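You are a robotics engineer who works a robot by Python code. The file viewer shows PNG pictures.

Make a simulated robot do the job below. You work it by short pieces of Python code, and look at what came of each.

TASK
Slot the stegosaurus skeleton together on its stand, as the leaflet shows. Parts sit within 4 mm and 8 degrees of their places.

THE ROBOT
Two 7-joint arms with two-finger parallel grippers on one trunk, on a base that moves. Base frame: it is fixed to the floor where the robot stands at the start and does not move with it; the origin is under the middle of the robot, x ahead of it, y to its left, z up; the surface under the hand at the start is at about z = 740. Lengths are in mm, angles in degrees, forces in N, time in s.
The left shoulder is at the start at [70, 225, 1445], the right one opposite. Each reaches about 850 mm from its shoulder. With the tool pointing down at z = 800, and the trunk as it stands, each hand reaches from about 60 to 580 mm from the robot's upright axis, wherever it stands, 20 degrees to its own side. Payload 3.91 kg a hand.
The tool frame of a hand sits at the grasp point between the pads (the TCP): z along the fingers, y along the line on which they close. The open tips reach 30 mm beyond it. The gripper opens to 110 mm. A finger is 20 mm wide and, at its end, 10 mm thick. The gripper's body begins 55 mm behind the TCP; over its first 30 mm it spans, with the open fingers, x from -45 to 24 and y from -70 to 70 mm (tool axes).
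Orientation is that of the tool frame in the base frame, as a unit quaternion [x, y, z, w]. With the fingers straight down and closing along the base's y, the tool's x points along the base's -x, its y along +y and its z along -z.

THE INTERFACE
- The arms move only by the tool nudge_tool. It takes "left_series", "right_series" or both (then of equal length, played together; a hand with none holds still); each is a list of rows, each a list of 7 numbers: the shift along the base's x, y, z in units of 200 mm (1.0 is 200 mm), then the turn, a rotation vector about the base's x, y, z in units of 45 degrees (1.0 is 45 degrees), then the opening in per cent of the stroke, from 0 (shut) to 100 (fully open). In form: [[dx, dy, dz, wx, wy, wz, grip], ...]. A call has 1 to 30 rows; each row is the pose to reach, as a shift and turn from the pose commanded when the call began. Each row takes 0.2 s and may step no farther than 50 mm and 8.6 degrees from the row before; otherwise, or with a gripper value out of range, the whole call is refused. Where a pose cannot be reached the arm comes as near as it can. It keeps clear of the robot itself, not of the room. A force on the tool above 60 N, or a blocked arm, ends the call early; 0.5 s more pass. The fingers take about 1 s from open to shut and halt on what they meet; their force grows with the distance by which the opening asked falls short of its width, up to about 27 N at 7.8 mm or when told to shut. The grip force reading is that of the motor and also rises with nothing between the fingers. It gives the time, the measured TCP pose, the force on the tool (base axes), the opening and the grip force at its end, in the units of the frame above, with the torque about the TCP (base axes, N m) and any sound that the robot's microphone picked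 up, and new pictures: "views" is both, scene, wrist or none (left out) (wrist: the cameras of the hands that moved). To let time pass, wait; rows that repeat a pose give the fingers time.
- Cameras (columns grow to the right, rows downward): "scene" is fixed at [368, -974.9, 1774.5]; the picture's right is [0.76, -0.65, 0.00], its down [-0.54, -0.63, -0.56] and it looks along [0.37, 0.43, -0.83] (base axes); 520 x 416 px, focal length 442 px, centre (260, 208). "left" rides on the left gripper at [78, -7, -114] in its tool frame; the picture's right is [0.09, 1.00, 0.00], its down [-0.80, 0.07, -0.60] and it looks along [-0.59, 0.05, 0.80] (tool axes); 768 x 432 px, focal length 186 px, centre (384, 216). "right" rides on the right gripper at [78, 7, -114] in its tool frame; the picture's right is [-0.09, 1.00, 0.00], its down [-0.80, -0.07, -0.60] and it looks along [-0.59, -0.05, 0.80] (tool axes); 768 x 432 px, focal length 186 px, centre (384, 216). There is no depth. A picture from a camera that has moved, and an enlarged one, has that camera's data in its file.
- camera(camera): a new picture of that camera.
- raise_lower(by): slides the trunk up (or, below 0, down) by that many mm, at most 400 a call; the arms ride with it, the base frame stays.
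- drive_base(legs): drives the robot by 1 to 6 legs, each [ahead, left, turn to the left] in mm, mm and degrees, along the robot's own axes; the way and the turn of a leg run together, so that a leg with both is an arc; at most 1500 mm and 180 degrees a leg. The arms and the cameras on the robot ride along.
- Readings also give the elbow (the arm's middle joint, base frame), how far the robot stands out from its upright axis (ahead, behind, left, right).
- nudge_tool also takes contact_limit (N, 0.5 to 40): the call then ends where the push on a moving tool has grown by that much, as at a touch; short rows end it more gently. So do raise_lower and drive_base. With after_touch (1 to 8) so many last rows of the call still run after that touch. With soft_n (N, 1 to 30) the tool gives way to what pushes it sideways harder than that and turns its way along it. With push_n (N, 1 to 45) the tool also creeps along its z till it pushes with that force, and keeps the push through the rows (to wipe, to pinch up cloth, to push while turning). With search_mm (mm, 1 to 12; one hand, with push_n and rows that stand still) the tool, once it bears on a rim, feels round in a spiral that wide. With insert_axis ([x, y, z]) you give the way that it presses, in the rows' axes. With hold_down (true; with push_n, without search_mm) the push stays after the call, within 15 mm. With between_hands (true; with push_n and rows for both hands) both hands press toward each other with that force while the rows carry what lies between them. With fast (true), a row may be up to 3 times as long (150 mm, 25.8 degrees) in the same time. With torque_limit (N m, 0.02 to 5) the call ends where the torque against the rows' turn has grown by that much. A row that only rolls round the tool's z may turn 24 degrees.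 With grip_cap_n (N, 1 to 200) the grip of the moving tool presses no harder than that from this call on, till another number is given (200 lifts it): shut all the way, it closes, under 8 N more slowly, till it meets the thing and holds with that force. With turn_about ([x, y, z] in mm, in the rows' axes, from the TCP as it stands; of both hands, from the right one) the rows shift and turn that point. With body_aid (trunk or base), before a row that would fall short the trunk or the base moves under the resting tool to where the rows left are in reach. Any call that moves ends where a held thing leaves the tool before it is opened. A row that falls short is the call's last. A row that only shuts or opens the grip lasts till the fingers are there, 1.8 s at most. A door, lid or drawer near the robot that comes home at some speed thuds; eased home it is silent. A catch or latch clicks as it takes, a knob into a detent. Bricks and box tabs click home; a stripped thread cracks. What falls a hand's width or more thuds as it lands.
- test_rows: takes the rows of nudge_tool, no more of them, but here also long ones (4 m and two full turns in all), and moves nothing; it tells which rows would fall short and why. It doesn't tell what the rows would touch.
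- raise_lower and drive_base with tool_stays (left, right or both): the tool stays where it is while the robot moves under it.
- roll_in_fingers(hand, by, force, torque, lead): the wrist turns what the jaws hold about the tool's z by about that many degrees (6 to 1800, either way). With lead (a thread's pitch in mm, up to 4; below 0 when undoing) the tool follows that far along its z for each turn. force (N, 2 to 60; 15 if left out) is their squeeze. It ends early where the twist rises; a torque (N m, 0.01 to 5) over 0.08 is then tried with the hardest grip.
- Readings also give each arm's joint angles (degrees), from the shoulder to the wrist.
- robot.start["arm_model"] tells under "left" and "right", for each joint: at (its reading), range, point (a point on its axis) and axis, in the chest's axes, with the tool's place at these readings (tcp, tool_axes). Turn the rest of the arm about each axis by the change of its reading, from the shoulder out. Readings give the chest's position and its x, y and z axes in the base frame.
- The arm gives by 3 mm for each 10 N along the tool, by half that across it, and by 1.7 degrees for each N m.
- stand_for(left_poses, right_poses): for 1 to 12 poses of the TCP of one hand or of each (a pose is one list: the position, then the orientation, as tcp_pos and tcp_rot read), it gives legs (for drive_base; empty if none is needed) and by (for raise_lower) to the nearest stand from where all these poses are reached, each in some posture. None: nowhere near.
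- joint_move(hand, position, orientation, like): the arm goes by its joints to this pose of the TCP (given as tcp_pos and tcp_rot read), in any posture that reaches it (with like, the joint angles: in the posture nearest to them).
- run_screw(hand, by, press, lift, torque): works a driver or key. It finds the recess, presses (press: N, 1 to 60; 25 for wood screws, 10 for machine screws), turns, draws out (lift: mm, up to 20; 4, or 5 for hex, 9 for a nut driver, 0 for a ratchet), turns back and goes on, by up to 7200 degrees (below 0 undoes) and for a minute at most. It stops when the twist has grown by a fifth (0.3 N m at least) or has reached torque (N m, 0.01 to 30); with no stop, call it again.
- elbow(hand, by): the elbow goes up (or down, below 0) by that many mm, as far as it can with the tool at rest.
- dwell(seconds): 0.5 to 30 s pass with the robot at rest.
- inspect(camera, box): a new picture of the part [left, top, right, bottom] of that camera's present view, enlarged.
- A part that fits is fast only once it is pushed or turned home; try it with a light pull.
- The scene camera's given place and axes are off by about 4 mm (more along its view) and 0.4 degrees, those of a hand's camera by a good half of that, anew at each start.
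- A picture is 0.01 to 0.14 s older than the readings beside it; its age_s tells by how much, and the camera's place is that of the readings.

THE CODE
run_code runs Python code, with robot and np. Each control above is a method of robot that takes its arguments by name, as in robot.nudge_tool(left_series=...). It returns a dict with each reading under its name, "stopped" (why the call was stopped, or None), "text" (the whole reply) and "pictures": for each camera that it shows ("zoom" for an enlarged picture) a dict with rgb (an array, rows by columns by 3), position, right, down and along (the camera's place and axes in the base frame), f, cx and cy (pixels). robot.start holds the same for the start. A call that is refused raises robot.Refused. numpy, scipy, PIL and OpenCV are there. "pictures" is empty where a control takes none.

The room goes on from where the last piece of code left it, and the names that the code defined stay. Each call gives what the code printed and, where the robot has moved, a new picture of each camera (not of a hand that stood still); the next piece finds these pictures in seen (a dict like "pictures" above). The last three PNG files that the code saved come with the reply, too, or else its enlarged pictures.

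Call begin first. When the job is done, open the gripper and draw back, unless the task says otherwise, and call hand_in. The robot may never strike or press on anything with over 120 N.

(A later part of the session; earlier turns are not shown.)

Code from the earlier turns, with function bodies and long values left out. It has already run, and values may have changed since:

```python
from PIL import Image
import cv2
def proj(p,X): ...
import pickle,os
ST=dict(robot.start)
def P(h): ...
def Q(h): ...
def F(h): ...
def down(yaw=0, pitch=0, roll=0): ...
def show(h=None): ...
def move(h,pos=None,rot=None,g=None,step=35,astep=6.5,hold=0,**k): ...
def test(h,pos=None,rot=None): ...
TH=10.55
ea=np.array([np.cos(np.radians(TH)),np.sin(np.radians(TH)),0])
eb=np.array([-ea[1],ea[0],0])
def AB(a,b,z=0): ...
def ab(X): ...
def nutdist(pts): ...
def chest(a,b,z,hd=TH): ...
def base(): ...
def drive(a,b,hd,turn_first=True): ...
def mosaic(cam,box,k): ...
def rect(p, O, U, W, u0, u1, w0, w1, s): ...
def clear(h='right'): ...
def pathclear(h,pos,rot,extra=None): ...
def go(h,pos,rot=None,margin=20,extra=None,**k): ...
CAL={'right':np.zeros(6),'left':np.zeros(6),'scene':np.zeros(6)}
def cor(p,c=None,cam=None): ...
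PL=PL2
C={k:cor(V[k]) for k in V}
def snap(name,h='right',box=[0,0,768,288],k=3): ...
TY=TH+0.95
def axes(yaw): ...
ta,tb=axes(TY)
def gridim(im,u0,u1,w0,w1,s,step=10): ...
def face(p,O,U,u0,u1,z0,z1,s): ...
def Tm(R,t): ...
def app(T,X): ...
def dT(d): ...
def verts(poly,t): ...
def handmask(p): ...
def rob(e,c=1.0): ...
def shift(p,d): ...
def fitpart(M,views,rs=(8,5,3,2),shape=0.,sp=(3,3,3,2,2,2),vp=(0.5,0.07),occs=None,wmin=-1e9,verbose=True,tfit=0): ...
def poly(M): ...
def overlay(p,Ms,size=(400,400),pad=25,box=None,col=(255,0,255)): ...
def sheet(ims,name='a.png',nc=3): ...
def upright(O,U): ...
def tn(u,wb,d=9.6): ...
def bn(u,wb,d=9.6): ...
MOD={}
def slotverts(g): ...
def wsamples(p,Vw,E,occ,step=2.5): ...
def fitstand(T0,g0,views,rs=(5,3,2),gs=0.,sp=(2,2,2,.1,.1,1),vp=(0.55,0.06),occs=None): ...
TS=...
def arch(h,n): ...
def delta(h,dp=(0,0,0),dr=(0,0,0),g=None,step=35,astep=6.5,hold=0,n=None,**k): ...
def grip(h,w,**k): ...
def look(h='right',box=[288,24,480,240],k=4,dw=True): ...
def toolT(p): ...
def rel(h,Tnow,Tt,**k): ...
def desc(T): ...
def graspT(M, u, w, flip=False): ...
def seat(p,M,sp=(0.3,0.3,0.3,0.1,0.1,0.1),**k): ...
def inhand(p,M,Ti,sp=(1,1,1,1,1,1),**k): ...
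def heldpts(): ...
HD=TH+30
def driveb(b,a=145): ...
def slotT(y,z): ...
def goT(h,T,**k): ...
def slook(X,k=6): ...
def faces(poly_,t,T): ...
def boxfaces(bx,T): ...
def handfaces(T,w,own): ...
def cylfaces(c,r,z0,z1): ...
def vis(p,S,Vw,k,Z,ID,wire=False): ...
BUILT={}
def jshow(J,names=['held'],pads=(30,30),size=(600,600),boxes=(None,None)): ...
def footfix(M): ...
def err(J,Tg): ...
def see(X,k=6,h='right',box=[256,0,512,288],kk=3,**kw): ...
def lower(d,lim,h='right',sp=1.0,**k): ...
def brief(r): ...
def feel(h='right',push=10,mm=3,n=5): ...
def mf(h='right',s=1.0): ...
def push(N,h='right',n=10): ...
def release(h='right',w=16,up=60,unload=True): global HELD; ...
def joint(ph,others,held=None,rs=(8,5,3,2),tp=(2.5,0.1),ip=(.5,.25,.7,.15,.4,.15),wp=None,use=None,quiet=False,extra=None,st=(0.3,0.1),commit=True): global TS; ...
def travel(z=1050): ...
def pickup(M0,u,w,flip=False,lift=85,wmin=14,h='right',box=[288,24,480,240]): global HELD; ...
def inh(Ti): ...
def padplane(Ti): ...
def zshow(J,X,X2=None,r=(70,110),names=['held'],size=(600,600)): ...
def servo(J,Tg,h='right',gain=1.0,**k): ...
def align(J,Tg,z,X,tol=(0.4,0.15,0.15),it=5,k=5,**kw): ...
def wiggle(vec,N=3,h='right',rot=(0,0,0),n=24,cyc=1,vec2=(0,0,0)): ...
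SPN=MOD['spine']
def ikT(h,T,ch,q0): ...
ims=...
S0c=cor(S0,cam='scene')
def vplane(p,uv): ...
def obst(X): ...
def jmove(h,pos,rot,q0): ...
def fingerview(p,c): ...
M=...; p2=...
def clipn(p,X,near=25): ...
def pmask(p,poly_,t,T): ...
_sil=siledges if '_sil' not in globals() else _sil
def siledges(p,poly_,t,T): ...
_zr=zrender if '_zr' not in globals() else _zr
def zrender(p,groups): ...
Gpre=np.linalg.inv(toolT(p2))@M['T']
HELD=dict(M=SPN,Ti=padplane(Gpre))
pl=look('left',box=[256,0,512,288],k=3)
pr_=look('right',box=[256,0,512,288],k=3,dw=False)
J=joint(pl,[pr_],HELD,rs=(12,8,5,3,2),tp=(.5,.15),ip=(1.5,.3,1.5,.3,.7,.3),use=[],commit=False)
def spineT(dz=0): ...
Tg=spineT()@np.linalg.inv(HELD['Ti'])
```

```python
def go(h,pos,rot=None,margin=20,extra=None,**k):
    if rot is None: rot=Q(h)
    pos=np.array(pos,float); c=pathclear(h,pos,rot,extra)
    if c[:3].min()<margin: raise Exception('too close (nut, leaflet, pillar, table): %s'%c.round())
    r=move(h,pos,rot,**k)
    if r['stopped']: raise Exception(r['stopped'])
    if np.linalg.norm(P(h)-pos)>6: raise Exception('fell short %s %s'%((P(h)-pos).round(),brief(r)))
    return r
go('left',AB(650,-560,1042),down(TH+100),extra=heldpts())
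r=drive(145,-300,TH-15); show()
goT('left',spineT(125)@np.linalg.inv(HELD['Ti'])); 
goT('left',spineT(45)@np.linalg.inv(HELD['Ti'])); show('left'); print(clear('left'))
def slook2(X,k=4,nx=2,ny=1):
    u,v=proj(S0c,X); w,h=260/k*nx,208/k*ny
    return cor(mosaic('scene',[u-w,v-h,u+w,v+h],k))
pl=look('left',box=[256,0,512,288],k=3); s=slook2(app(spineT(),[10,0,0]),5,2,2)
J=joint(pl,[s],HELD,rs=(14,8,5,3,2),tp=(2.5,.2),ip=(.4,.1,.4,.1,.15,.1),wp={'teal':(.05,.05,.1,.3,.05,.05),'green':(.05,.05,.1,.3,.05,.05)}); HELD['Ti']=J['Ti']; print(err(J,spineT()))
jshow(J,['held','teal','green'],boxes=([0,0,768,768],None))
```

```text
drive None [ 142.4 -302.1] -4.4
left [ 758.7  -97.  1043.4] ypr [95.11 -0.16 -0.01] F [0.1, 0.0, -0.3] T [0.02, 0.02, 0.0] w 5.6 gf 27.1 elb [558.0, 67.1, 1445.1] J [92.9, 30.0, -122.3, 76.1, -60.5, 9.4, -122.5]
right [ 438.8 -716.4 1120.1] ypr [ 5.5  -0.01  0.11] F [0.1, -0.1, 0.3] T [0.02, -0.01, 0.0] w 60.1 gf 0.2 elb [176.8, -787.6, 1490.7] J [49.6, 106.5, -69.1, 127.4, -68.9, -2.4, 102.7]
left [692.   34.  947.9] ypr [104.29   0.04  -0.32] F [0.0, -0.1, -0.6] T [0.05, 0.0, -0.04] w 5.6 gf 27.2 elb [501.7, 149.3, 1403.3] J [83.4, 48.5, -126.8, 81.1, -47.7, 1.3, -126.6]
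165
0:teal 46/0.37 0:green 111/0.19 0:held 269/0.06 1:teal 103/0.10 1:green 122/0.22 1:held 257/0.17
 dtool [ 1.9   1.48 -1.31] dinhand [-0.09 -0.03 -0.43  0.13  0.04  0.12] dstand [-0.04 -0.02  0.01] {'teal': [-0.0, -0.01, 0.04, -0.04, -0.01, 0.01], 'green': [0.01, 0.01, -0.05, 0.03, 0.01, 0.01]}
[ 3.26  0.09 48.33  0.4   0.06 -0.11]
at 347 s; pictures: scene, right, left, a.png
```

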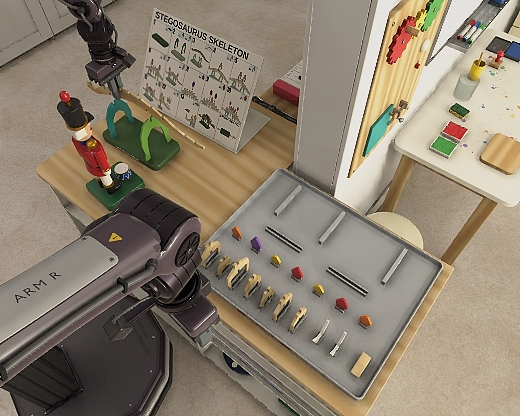

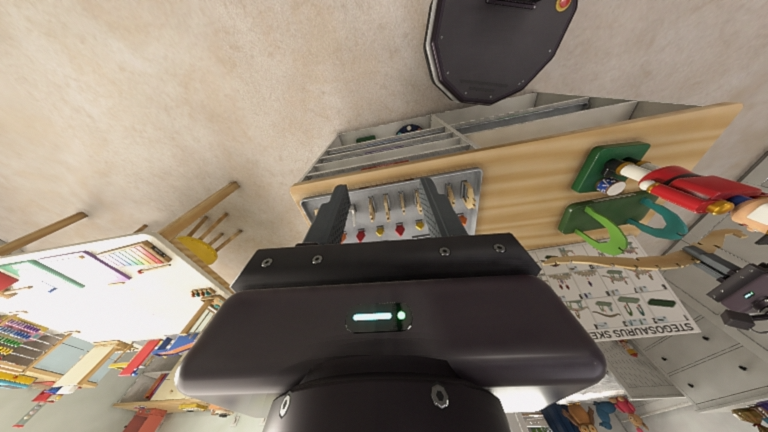

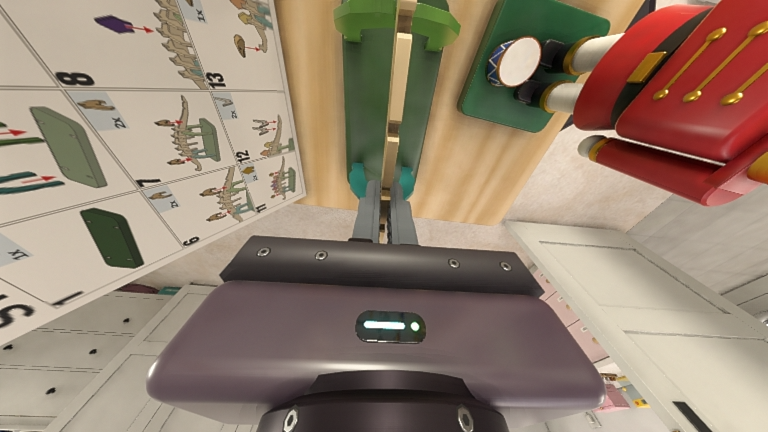

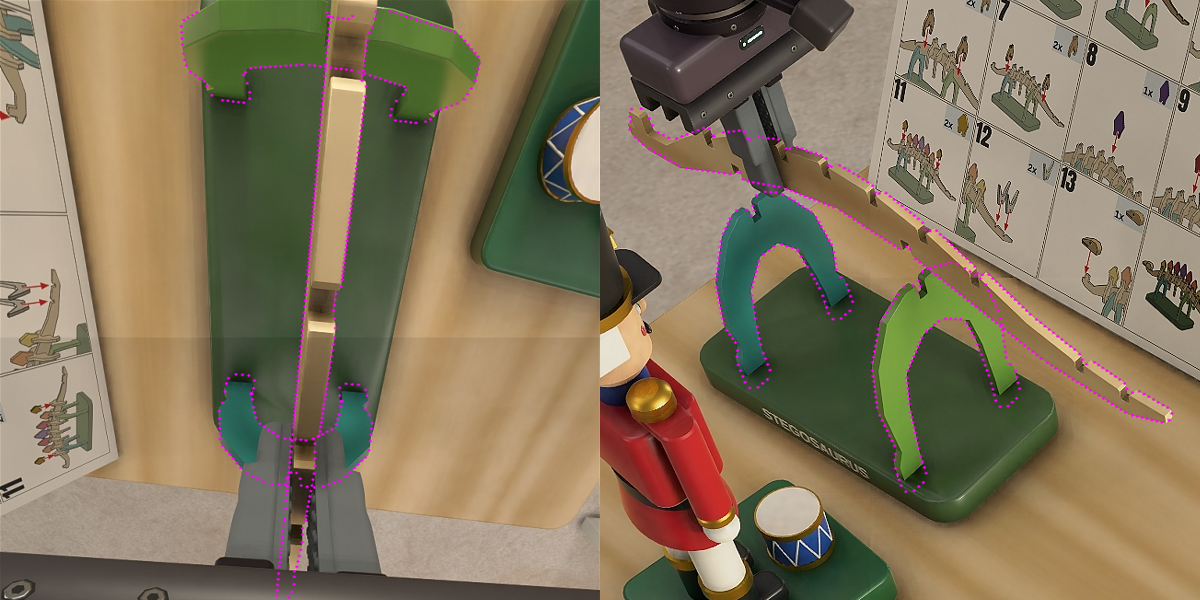

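```python
WP={'teal':(.03,.03,.05,.2,.03,.03),'green':(.03,.03,.05,.2,.03,.03)}
def seeL(**kw):
    pl=look('left',box=[256,0,512,288],k=3); s=slook2(app(spineT(),[10,0,0]),5,2,2)
    J=joint(pl,[s],HELD,tp=(2.5,.2),ip=(.3,.05,.3,.05,.1,.05),wp=WP,**kw); HELD['Ti']=J['Ti']; print('err',err(J,spineT()),F('left')); return J
servo(J,spineT(26),h='left'); J=seeL(quiet=True)
servo(J,spineT(25),h='left',gain=0.7); J=seeL(quiet=True)
e=err(J,spineT())
if abs(e[0])<1 and abs(e[1])<0.8:
    servo(J,spineT(15),h='left',n=8,contact_limit=3); J=seeL()
zshow(J,app(spineT(),[57,0,15]),app(spineT(),[-19,0,5]),r=(150,130),names=['held','teal','green'])
```

```text
err [-0.48 -0.6  26.68 -0.06 -0.13 -0.11] [-1.2 -0.7 -0.5]
err [ 0.16 -0.42 24.83 -0.08 -0.11 -0.13] [-0.8 -0.2 -0.7]
0:teal 54/0.17 0:green 127/0.20 0:held 271/0.06 1:teal 83/0.15 1:green 119/0.17 1:held 215/0.18
 dtool [ 2.13  1.14 -1.14] dinhand [ 0.01  0.    0.04  0.01 -0.02  0.  ] dstand [ 0.   -0.03  0.  ] {'teal': [-0.0, -0.0, 0.01, 0.01, -0.0, 0.01], 'green': [0.0, 0.0, -0.01, 0.01, -0.0, 0.0]}
err [ 0.39  0.94 14.9  -0.14 -0.02  0.37] [ 0.1 -0.1  0.4]
at 352 s; pictures: scene, left, a.png
```

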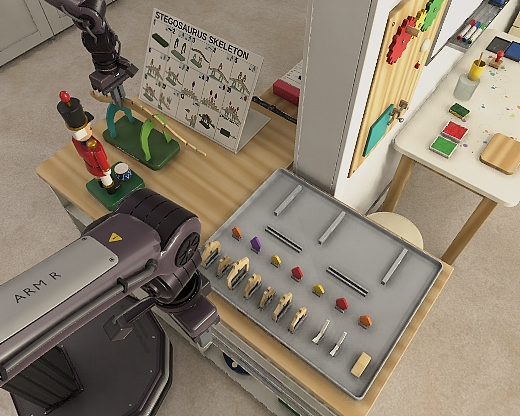

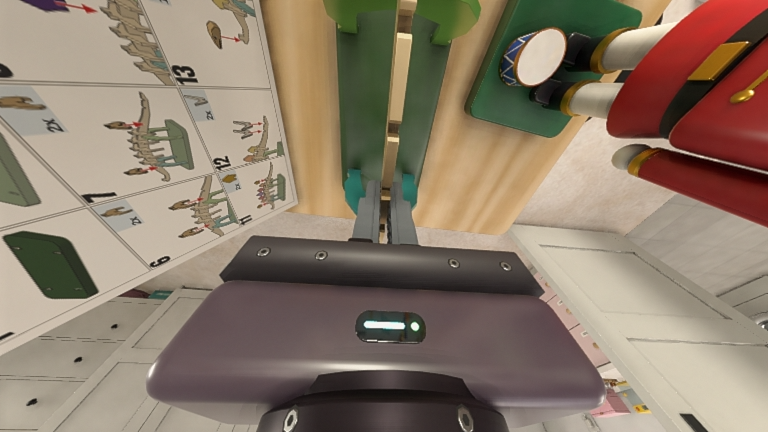

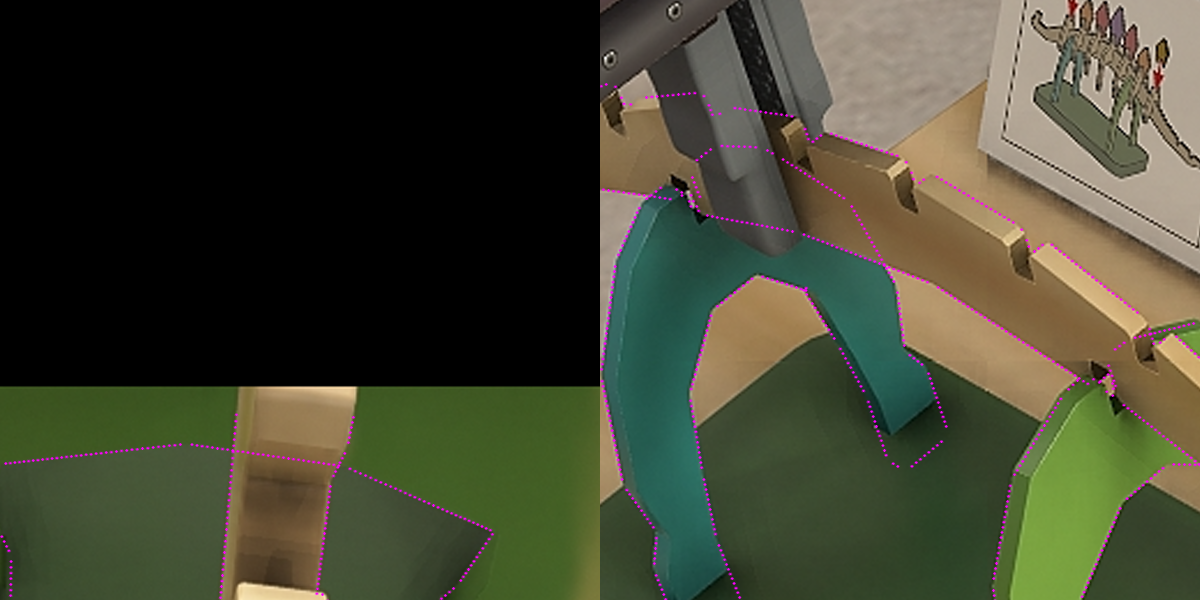

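```python
servo(J,spineT(14.5),h='left',gain=0.6); J=seeL(quiet=True)
r=push(4,'left',n=25); J=seeL()
zshow(J,app(spineT(),[-19,0,15]),app(spineT(),[-19,0,5]),r=(300,130),names=['held','teal','green'])
```

```text
err [ 0.56  0.29 14.55 -0.14  0.    0.37] [-1.5  0.7 -0.1]
['t: 358.2'] moved [  0.2  -1.7 -13.9] F [-0.2  0.8  3.5] [0.09, 0.04, -0.07]
0:teal 60/0.19 0:green 110/0.18 0:held 269/0.09 1:teal 71/0.09 1:green 116/0.21 1:held 219/0.14
 dtool [ 1.44  1.39 -0.73] dinhand [ 0.05  0.02  0.02  0.   -0.01  0.05] dstand [ 0.14 -0.05  0.11] {'teal': [-0.0, -0.01, 0.0, 0.02, -0.0, 0.0], 'green': [0.0, 0.01, -0.0, -0.06, -0.0, 0.01]}
err [ 0.34  0.11  0.93 -0.02  0.08  0.14] [-0.9  0.1  4. ]
at 359 s; pictures: scene, left, a.png
```

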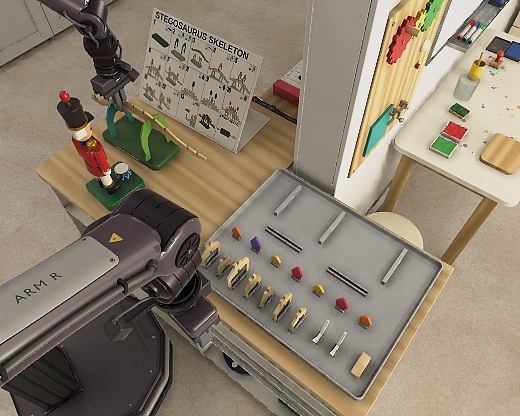

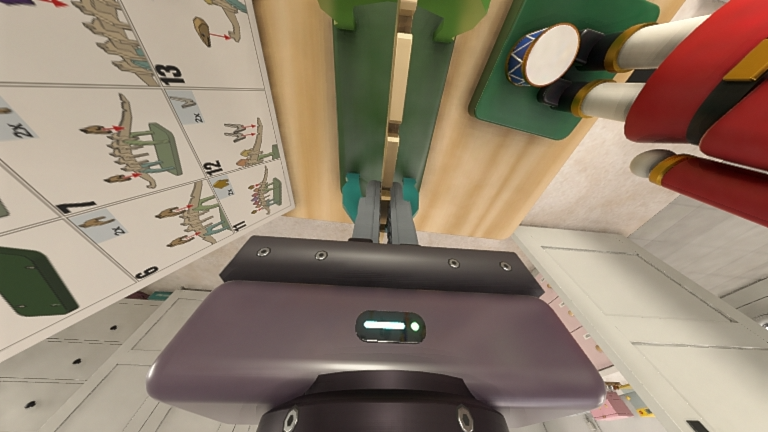

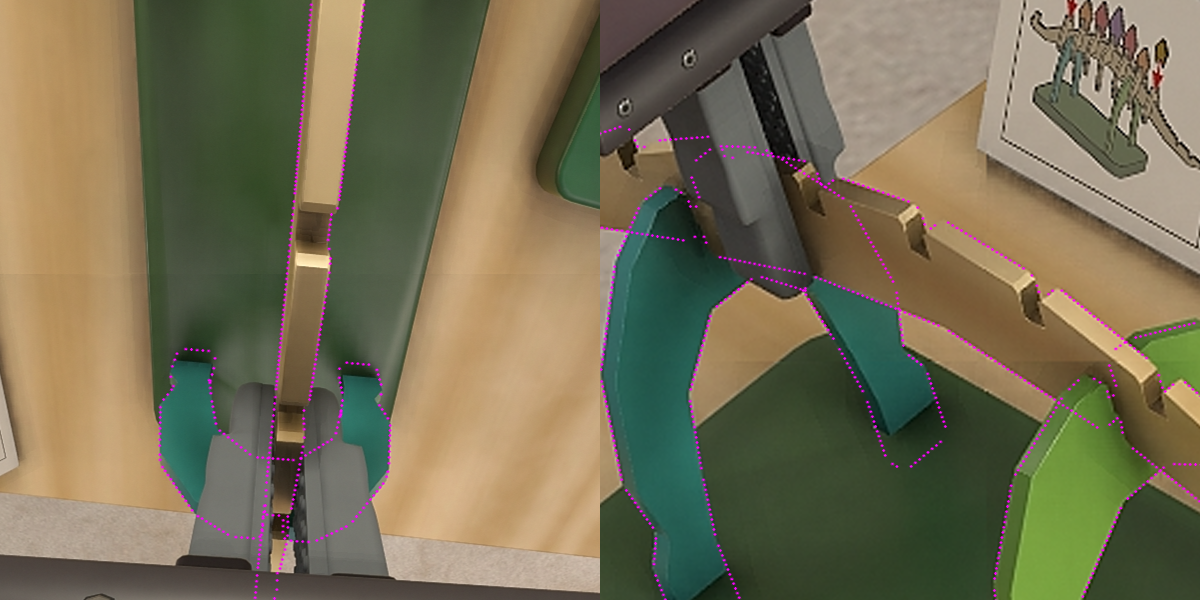

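```python
r=push(16,'left',n=10); J=seeL(quiet=True)
BUILT['spine']=dict(J['ob']['held'],piv=(-19,0,2))
release('left',w=22,up=70)
pl=look('left',box=[256,0,512,288],k=3); s=slook2(app(spineT(),[10,0,0]),5,2,2)
J=joint(pl,[s],None,tp=(2.5,.2),wp=dict(WP,spine=(.4,.2,.5,1,.1,.1))); print(desc(np.linalg.inv(spineT())@BUILT['spine']['T']))
jshow(J,['spine','teal','green'],boxes=([0,0,768,768],None))
pickle.dump(dict(MOD=MOD,BUILT=BUILT,TS=TS,CAL=CAL),open('state.pkl','wb'))
```

```text
['t: 360.9'] moved [-1.3 -0.6  0.2] F [-2.8 -0.4 14.9] [0.01, 0.09, -0.1]
err [0.39 0.26 0.8  0.07 0.05 0.06] [-2.6  0.4 15.5]
open 21.6 [-0.2  0.   0.4]
0:teal 71/0.17 0:green 122/0.24 0:spine 294/0.12 1:teal 79/0.12 1:green 117/0.15 1:spine 270/0.16
 dtool [ 2.94  0.71 -0.89] dinhand  dstand [ 0.01  0.56 -0.01] {'teal': [-0.01, -0.0, 0.02, 0.43, -0.0, -0.0], 'green': [0.0, 0.0, -0.0, 0.42, 0.0, 0.01], 'spine': [-0.83, -0.15, -0.05, 0.08, 0.05, -0.01]}
[0.43 0.12 0.72 0.15 0.1  0.05]
at 367 s; pictures: scene, left, a.png
```

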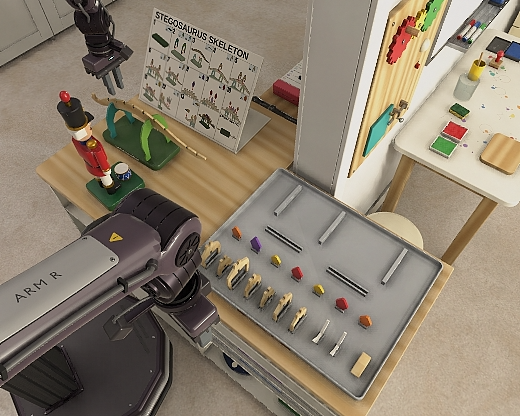

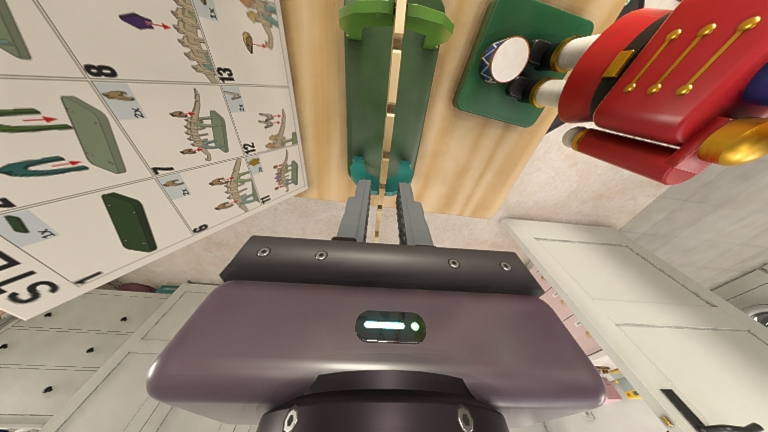

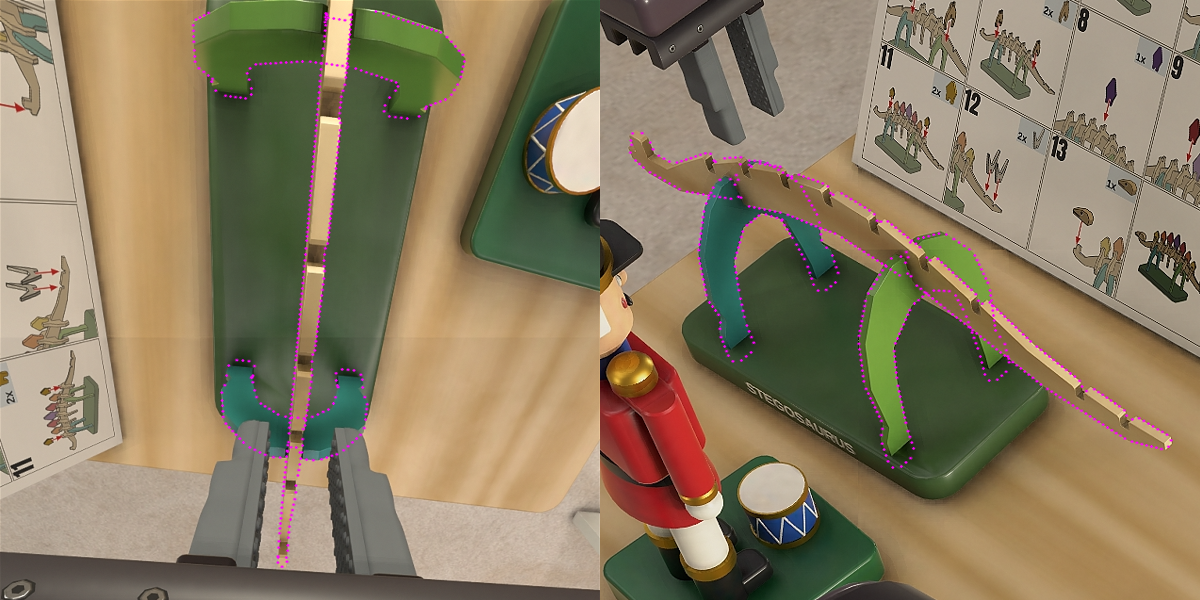

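```python
go('left',AB(680,-80,1150)); go('left',AB(500,80,1170)); show('left')
r=drive(145,-300,HD); show()
driveb(-560)
for n,b in enumerate((-600,-740,-880)):
    go('right',AB(570,b,920),down(TY)); snap('r%d'%n); show('right')
ims=[gridim(rect(C[k],AB(0,0,758),-eb,-ea,540,1040,-640,-470,2.4),540,1040,-640,-470,2.4,20) for k in ['r0','r1','r2']]
Image.fromarray(np.vstack(ims)).save('a.png')
```

```text
Traceback (most recent call last):
  File "code73", line 2, in <module>
    go('left',AB(680,-80,1150)); go('left',AB(500,80,1170)); show('left')
                                 ~~^^^^^^^^^^^^^^^^^^^^^^^^
  File "code69", line 8, in go
    if np.linalg.norm(P(h)-pos)>6: raise Exception('fell short %s %s'%((P(h)-pos).round(),brief(r)))
                                   ^^^^^^^^^^^^^^^^^^^^^^^^^^^^^^^^^^^^^^^^^^^^^^^^^^^^^^^^^^^^^^^^^
Exception: fell short [108. -65. -11.] ['t: 371.0', 'left hand out of reach, approached as far as the arm can: row 4 (row 4: joint 3, 5 at its end (1 is at the shoulder); short by 23.0 mm and 0.0 degrees)']
at 371 s; pictures: scene, left
```

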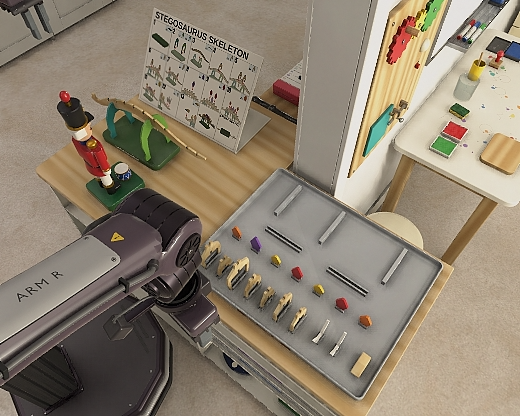

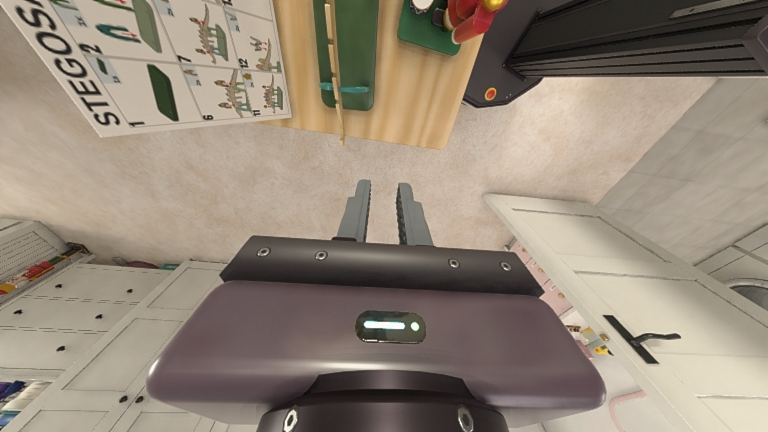

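```python
x_,y_,h_=base(); fa,fb=axes(h_)
jmove('left',np.array([x_,y_,1175])+270*fa+450*fb,down(h_+100),[45,115,-65,127,-65,5,-150])
r=drive(145,-300,HD); show()
driveb(-560)
for n,b in enumerate((-600,-740,-880)):
    go('right',AB(570,b,920),down(TY)); snap('r%d'%n); show('right')
ims=[gridim(rect(C[k],AB(0,0,758),-eb,-ea,540,1040,-640,-470,2.4),540,1040,-640,-470,2.4,20) for k in ['r0','r1','r2']]
Image.fromarray(np.vstack(ims)).save('a.png')
```

```text
ik [  46.  113.  -59.  128.  -72.    6. -150.] 0.0 [ 277.  190. 1525.]
None
left [ 496.9  156.4 1177.6] ypr [95.59 -0.08  0.08] F [0.7, 0.3, 0.0] T [0.03, 0.01, -0.03] w 21.6 gf 0.0 elb [235.8, 237.7, 1529.7] J [44.6, 114.1, -58.0, 128.5, -71.2, 6.6, -149.4]
drive None [ 144.5 -297.6] 40.3
left [ 110.4  248.9 1177.2] ypr [140.63  -0.07   0.15] F [-0.4, 0.2, -0.5] T [0.01, 0.02, 0.0] w 21.6 gf 0.0 elb [-128.8, 120.4, 1529.6] J [44.7, 114.1, -58.0, 128.6, -71.3, 6.7, -149.4]
right [ 683.9 -411.6 1123.8] ypr [50.41  0.05  0.15] F [0.1, 0.1, -0.5] T [0.01, -0.02, 0.0] w 60.1 gf 0.1 elb [552.4, -644.8, 1495.3] J [49.9, 105.7, -70.2, 126.7, -68.5, -3.0, 102.4]
drive clear [227. 397. 225. 354.] 343
drive None [ 143.5 -559. ] 40.6
right [ 671.1 -484.5  917.7] ypr [11.59  0.03 -0.34] F [0.0, 1.1, -0.6] T [0.05, 0.0, -0.03] w 60.1 gf 0.0 elb [693.0, -750.4, 1307.3] J [39.0, 55.5, -79.0, 99.8, -60.3, -31.5, 152.1]
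right [ 696.  -623.3  921.6] ypr [11.59 -0.03  0.34] F [-0.1, 0.4, -0.5] T [0.02, -0.03, 0.04] w 60.1 gf 0.0 elb [667.0, -840.3, 1379.5] J [29.9, 78.2, -80.2, 106.7, -43.1, -22.5, 136.5]
right [ 720.1 -757.7  920.8] ypr [11.48 -0.02  0.23] F [0.0, -0.7, 0.8] T [0.01, 0.0, 0.01] w 60.1 gf 0.2 elb [649.3, -874.7, 1440.0] J [21.6, 91.8, -84.6, 101.4, -27.1, -8.3, 123.7]
at 388 s; pictures: scene, right, left, a.png
```

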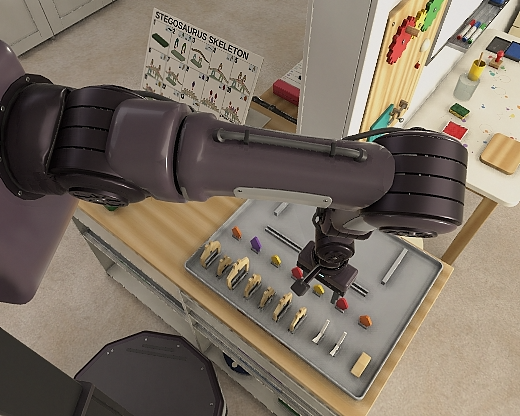

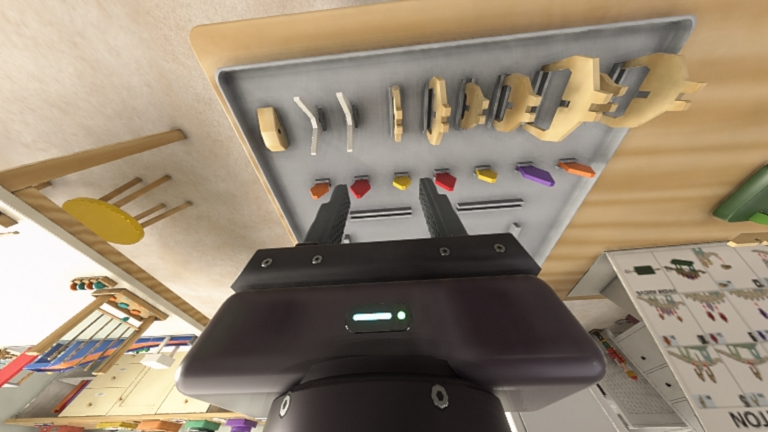

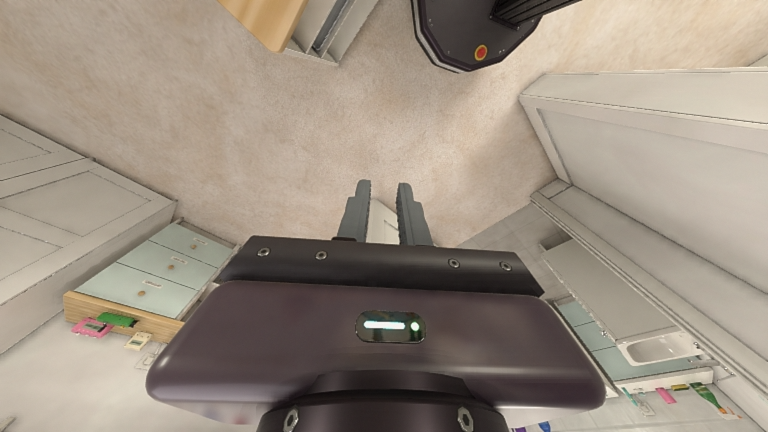

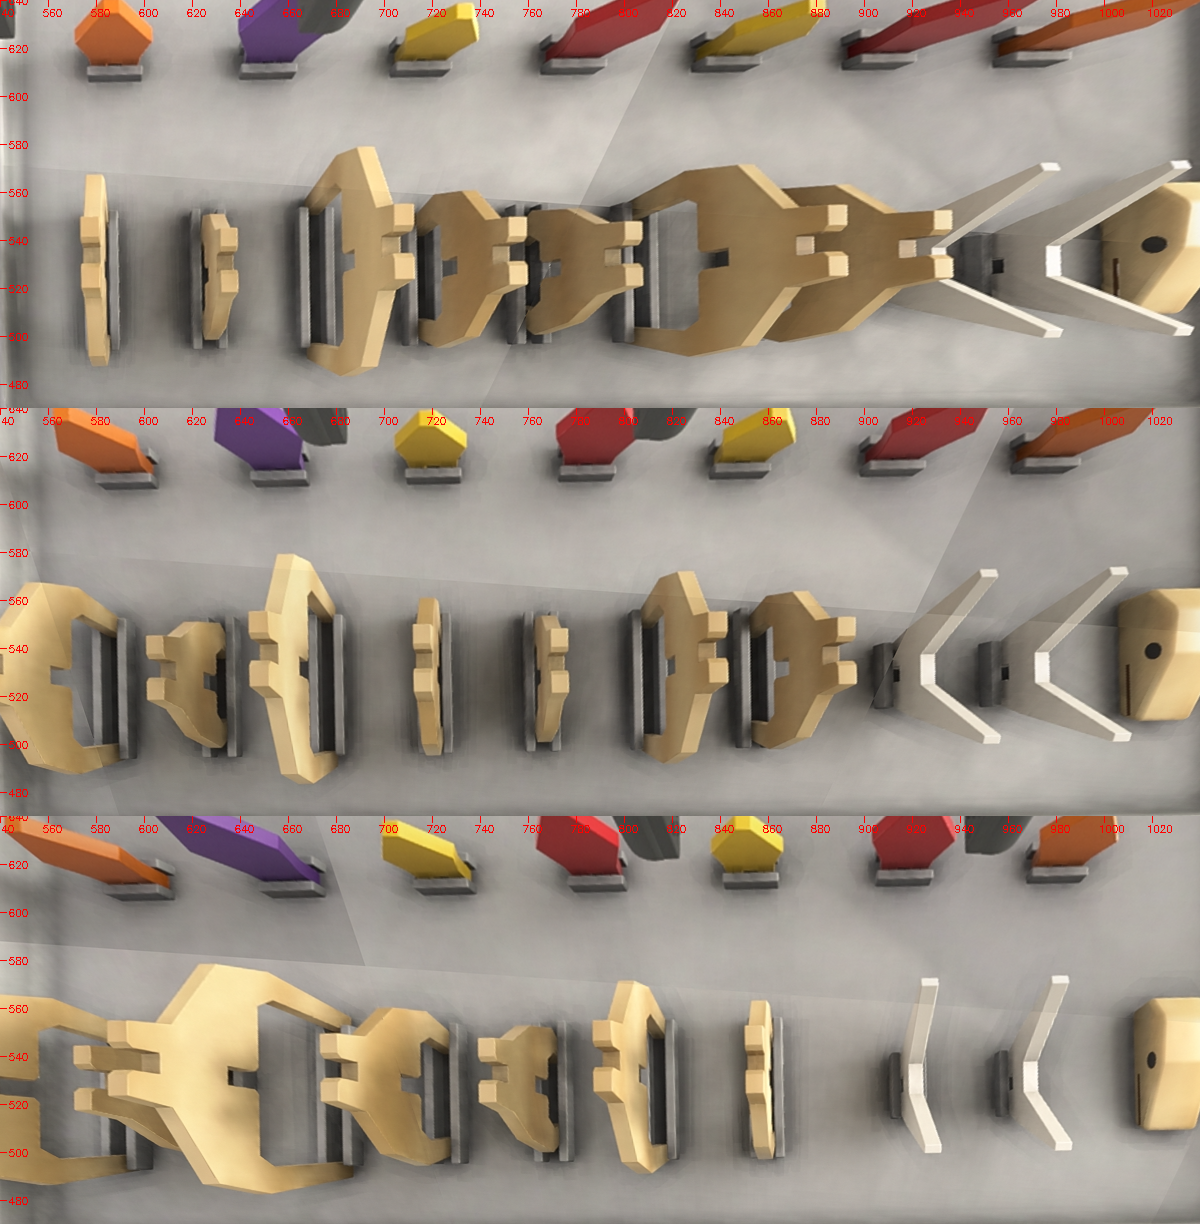

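```python
RB=[AB(525.7+0.0166*45.6*i,-584-45.55*i,746) for i in range(7)]
SPK=[AB(531.5,-914,746),AB(532.3,-959.5,746)]
PLT=[AB(615.5+0.0166*62.4*i,-591.5-62.5*i,746) for i in range(7)]
ims=[face(C['t9'],RB[2]-3*tb,ta,-42,42,-5,85,5),face(C['t8'],RB[5]-3*tb,ta,-42,42,-5,85,5),face(C['t8'],RB[6]-3*tb,ta,-42,42,-5,85,5),
     face(C['r0'],RB[4]+3*tb,ta,-42,42,-5,85,5),face(C['t7'],SPK[1]-3*tb,ta,-42,42,-5,85,5),face(C['r2'],RB[0]-3*tb,ta,-42,42,-5,85,5)]
sheet(ims)
ims=[face(C['t10'],PLT[i]-3*ta,-tb,-22,22,-5,60,6) for i in range(7)]
sheet(ims,'b.png',4)
```

```text
at 388 s; pictures: a.png, b.png
```

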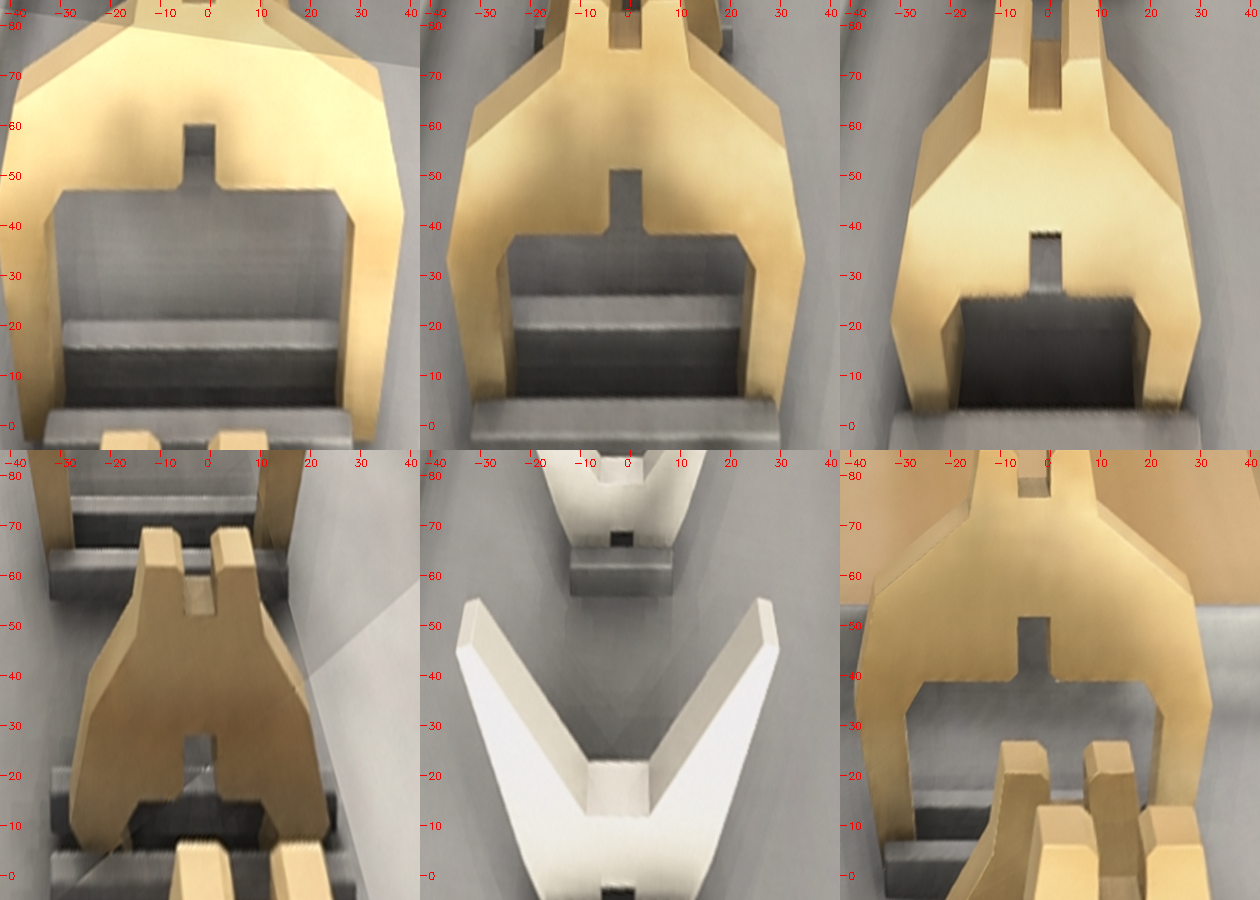

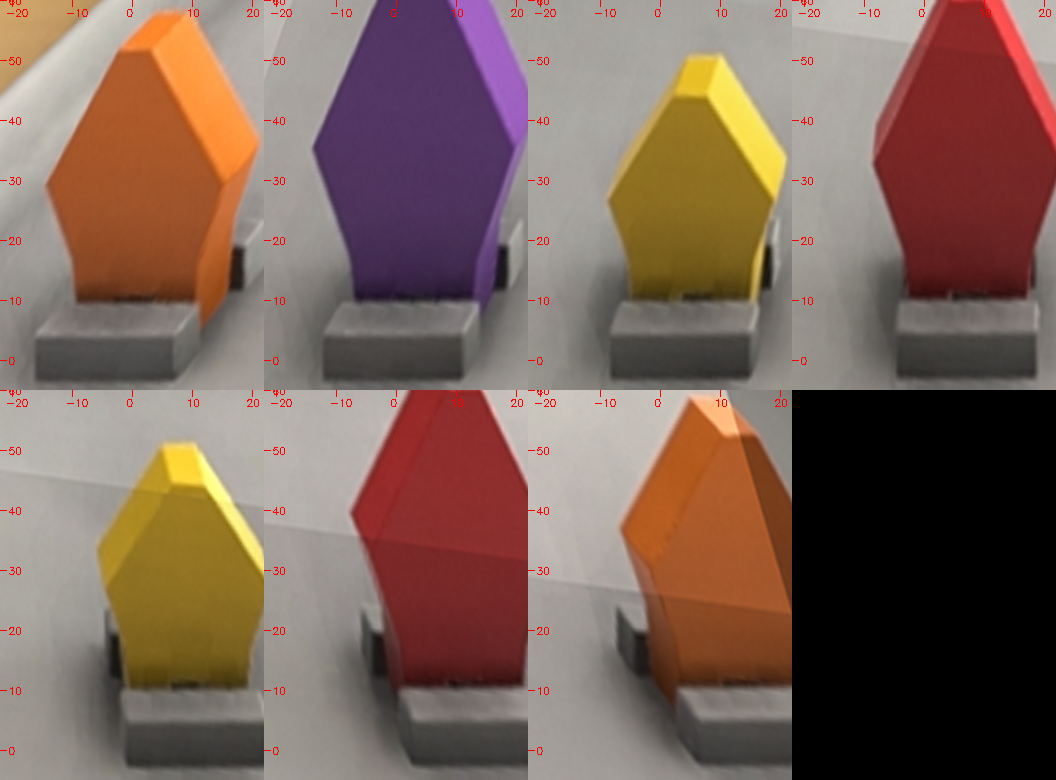

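```python
def ribh(n,Ws,Wm,Wf,Wi): return np.array([(3.2,n+24),(3.2,n+32.5),(4.7,n+34),(11.3,n+34),(13,n+19.5),(Ws,n+4),(Wm,n-18),(Wf,-1),(Wf-6,-1),(Wi,n-20),(Wi-3,n-13),(4.7,n-13),(3.2,n-11.5),(3.2,n)])
RS={1:(60,37,41,35.5,31),2:(51,32,35.7,30.5,26),3:(38.7,27,31,26.5,21),4:(28,22,25.5,22,15.5)}
RSZ=[2,4,1,3,4,2,3]
for i in range(7): MOD['rib%d'%i]=dict(h=ribh(*RS[RSZ[i]]),t=5.9,T=upright(RB[i]-2*ta,-ta))
def plateh(W,wm,H): return np.array([(2.7,H),(W,wm),(10.2,16),(10.2,0),(4.7,0),(3.2,1.5),(3.2,10.3)])
PS={'orange':(14.6,29.5,52),'purple':(16.8,36,66),'yellow':(13.7,27,44),'red':(15.7,33,60)}
PC=['orange','purple','yellow','red','yellow','red','orange']
PLT=[AB(615.5+0.0166*64*i,-592.5-64.2*i,746) for i in range(7)]
for i in range(7): MOD['pl%d'%i]=dict(h=plateh(*PS[PC[i]]),t=5.9,T=upright(PLT[i],-tb))
TRAY=['rib%d'%i for i in range(7)]+['pl%d'%i for i in range(7)]
def occ_for(p,name):
    ns=[n for n in TRAY]; Z,ID=zrender(p,[(k,faces(poly(MOD[n]),6,MOD[n]['T'])) for k,n in enumerate(ns)])
    m=((ID>=0)&(ID!=ns.index(name))).astype('uint8')*255
    return cv2.dilate(m,np.ones((5,5),'uint8'))|handmask(p)
for rnd in range(2):
  ims=[]
  for i in range(7):
    n='rib%d'%i; vs_=[C[k] for k in ['r0','r1','r2','t7','t8','t9','t10']]; oc=[occ_for(p,n) for p in vs_]
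    M,vs=fitpart(MOD[n],vs_,rs=(10,6,3) if rnd==0 else (5,3,2),shape=0 if rnd==0 else 0.7,sp=(2,2,2,1,.3,.3),occs=oc,wmin=8,vp=(0.6,.07),verbose=rnd>0); MOD[n]=M
    if rnd: print(n,ab(M['T'][:3,3]).round(1),M['h'][[0,3,5,6,11,13]].round(1).tolist()); ims.append(overlay(vs[2 if i<3 else 0],[M],(300,300)))
SPK=[AB(531,-920,746),AB(531.8,-966,746)]
ims.append(cv2.resize(face(C['t7'],SPK[1]-3*tb,ta,-40,40,-10,70,5),(300,300)))
sheet(ims,nc=4)
sheet([face(C['t7'],SPK[1]-3*tb,ta,-40,40,-10,70,6),face(C['r0'],SPK[1]+3*tb,ta,-40,40,-10,70,6)],'b.png',2)
```

```text
n [84, 148, 227, 0, 49, 101, 168] med px [0.17, 0.1, 0.1, None, 0.4, 0.09, 0.12] d [-0.06 -0.26 -0.8   0.33 -0.14  0.11 -0.  ]
rib0 [ 523.8 -581.9  744.1] [[3.4, 74.9], [11.0, 84.9], [32.1, 54.8], [36.1, 33.1], [5.1, 38.0], [3.3, 51.0]]
n [48, 68, 50, 3, 2, 25, 63] med px [0.16, 0.11, 0.11, 0.18, 1.34, 0.06, 0.13] d [-0.17 -0.17 -0.32 -0.    0.06  0.08  0.  ]
rib1 [ 524.4 -628.2  745.4] [[3.5, 51.8], [11.0, 62.0], [22.0, 32.0], [26.1, 9.7], [4.7, 14.7], [3.3, 28.1]]
n [128, 128, 182, 31, 86, 152, 158] med px [0.16, 0.07, 0.08, 0.09, 0.1, 0.08, 0.08] d [ 0.03  0.15  0.06  0.11 -0.07 -0.01 -0.  ]
rib2 [ 525.4 -674.4  746.8] [[3.6, 83.9], [11.0, 94.0], [37.1, 63.8], [41.0, 42.0], [5.0, 47.0], [3.3, 60.0]]
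n [90, 63, 113, 11, 66, 132, 112] med px [0.14, 0.18, 0.13, 0.12, 0.13, 0.09, 0.12] d [ 0.09  0.23  0.59 -0.01 -0.02 -0.02 -0.  ]
rib3 [ 526.1 -720.5  746.1] [[3.5, 62.6], [11.0, 72.6], [27.0, 42.4], [30.9, 20.7], [4.8, 25.8], [3.3, 38.7]]
n [79, 47, 64, 1, 57, 14, 86] med px [0.09, 0.26, 0.08, 0.22, 0.1, 0.07, 0.25] d [-0.21 -0.01 -0.4   0.03  0.09 -0.02  0.  ]
rib4 [ 526.8 -766.8  746.4] [[3.8, 51.9], [11.0, 62.0], [21.9, 32.0], [25.9, 9.9], [4.8, 14.8], [3.2, 28.1]]
n [113, 102, 93, 56, 128, 0, 120] med px [0.12, 0.09, 0.09, 0.1, 0.09, None, 0.36] d [ 0.05  0.01  0.44  0.03 -0.   -0.    0.  ]
rib5 [ 527.6 -812.5  745.5] [[4.0, 74.9], [11.0, 84.8], [32.0, 54.7], [35.9, 33.0], [4.8, 38.1], [3.1, 50.9]]
n [93, 93, 65, 63, 140, 0, 113] med px [0.12, 0.12, 0.2, 0.14, 0.1, None, 0.21] d [ 0.19 -0.14  0.99 -0.01 -0.07 -0.03 -0.  ]
rib6 [ 528.5 -858.6  746.6] [[3.5, 62.5], [10.9, 72.6], [26.9, 42.4], [30.9, 20.7], [4.8, 25.9], [3.4, 38.7]]
at 388 s; pictures: a.png, b.png
```

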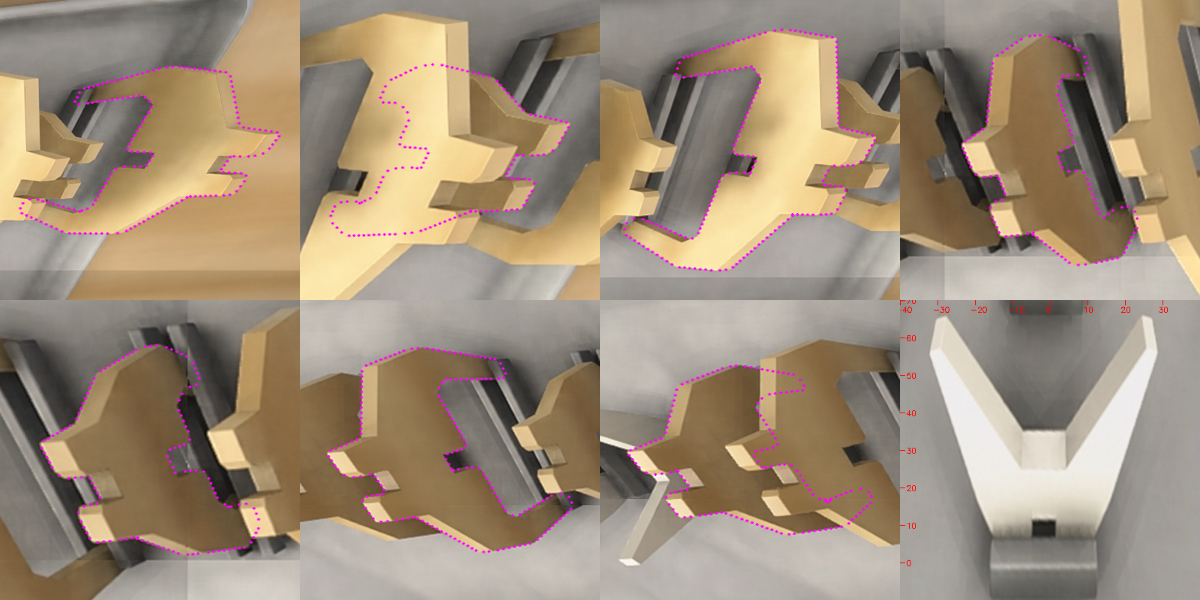

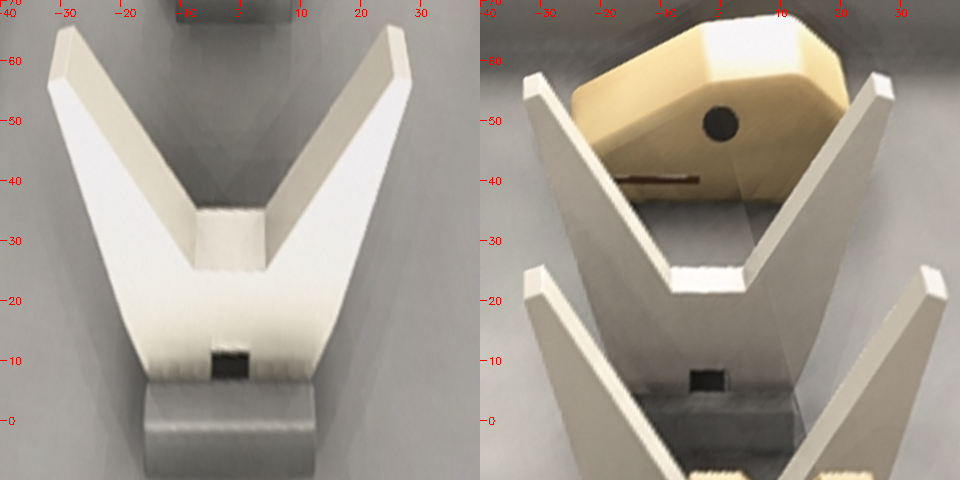

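```python
O,U,W=PL
A=rect(C['c5'],O+U*92+W*85,-U,-W,0,84,0,60,8)
B=rect(C['c6'],O+U*172+W*265,-U,-W,0,168,0,90,4)
Cc=rect(C['c3'],O+U*412+W*178,-U,-W,0,168,0,90,4)
D=rect(C['c9'],O+U*172+W*85,-U,-W,0,84,0,60,8)
Image.fromarray(np.vstack([np.hstack([A,D]),np.hstack([B,Cc])])).save('a.png')
```

```text
at 388 s; pictures: a.png
```

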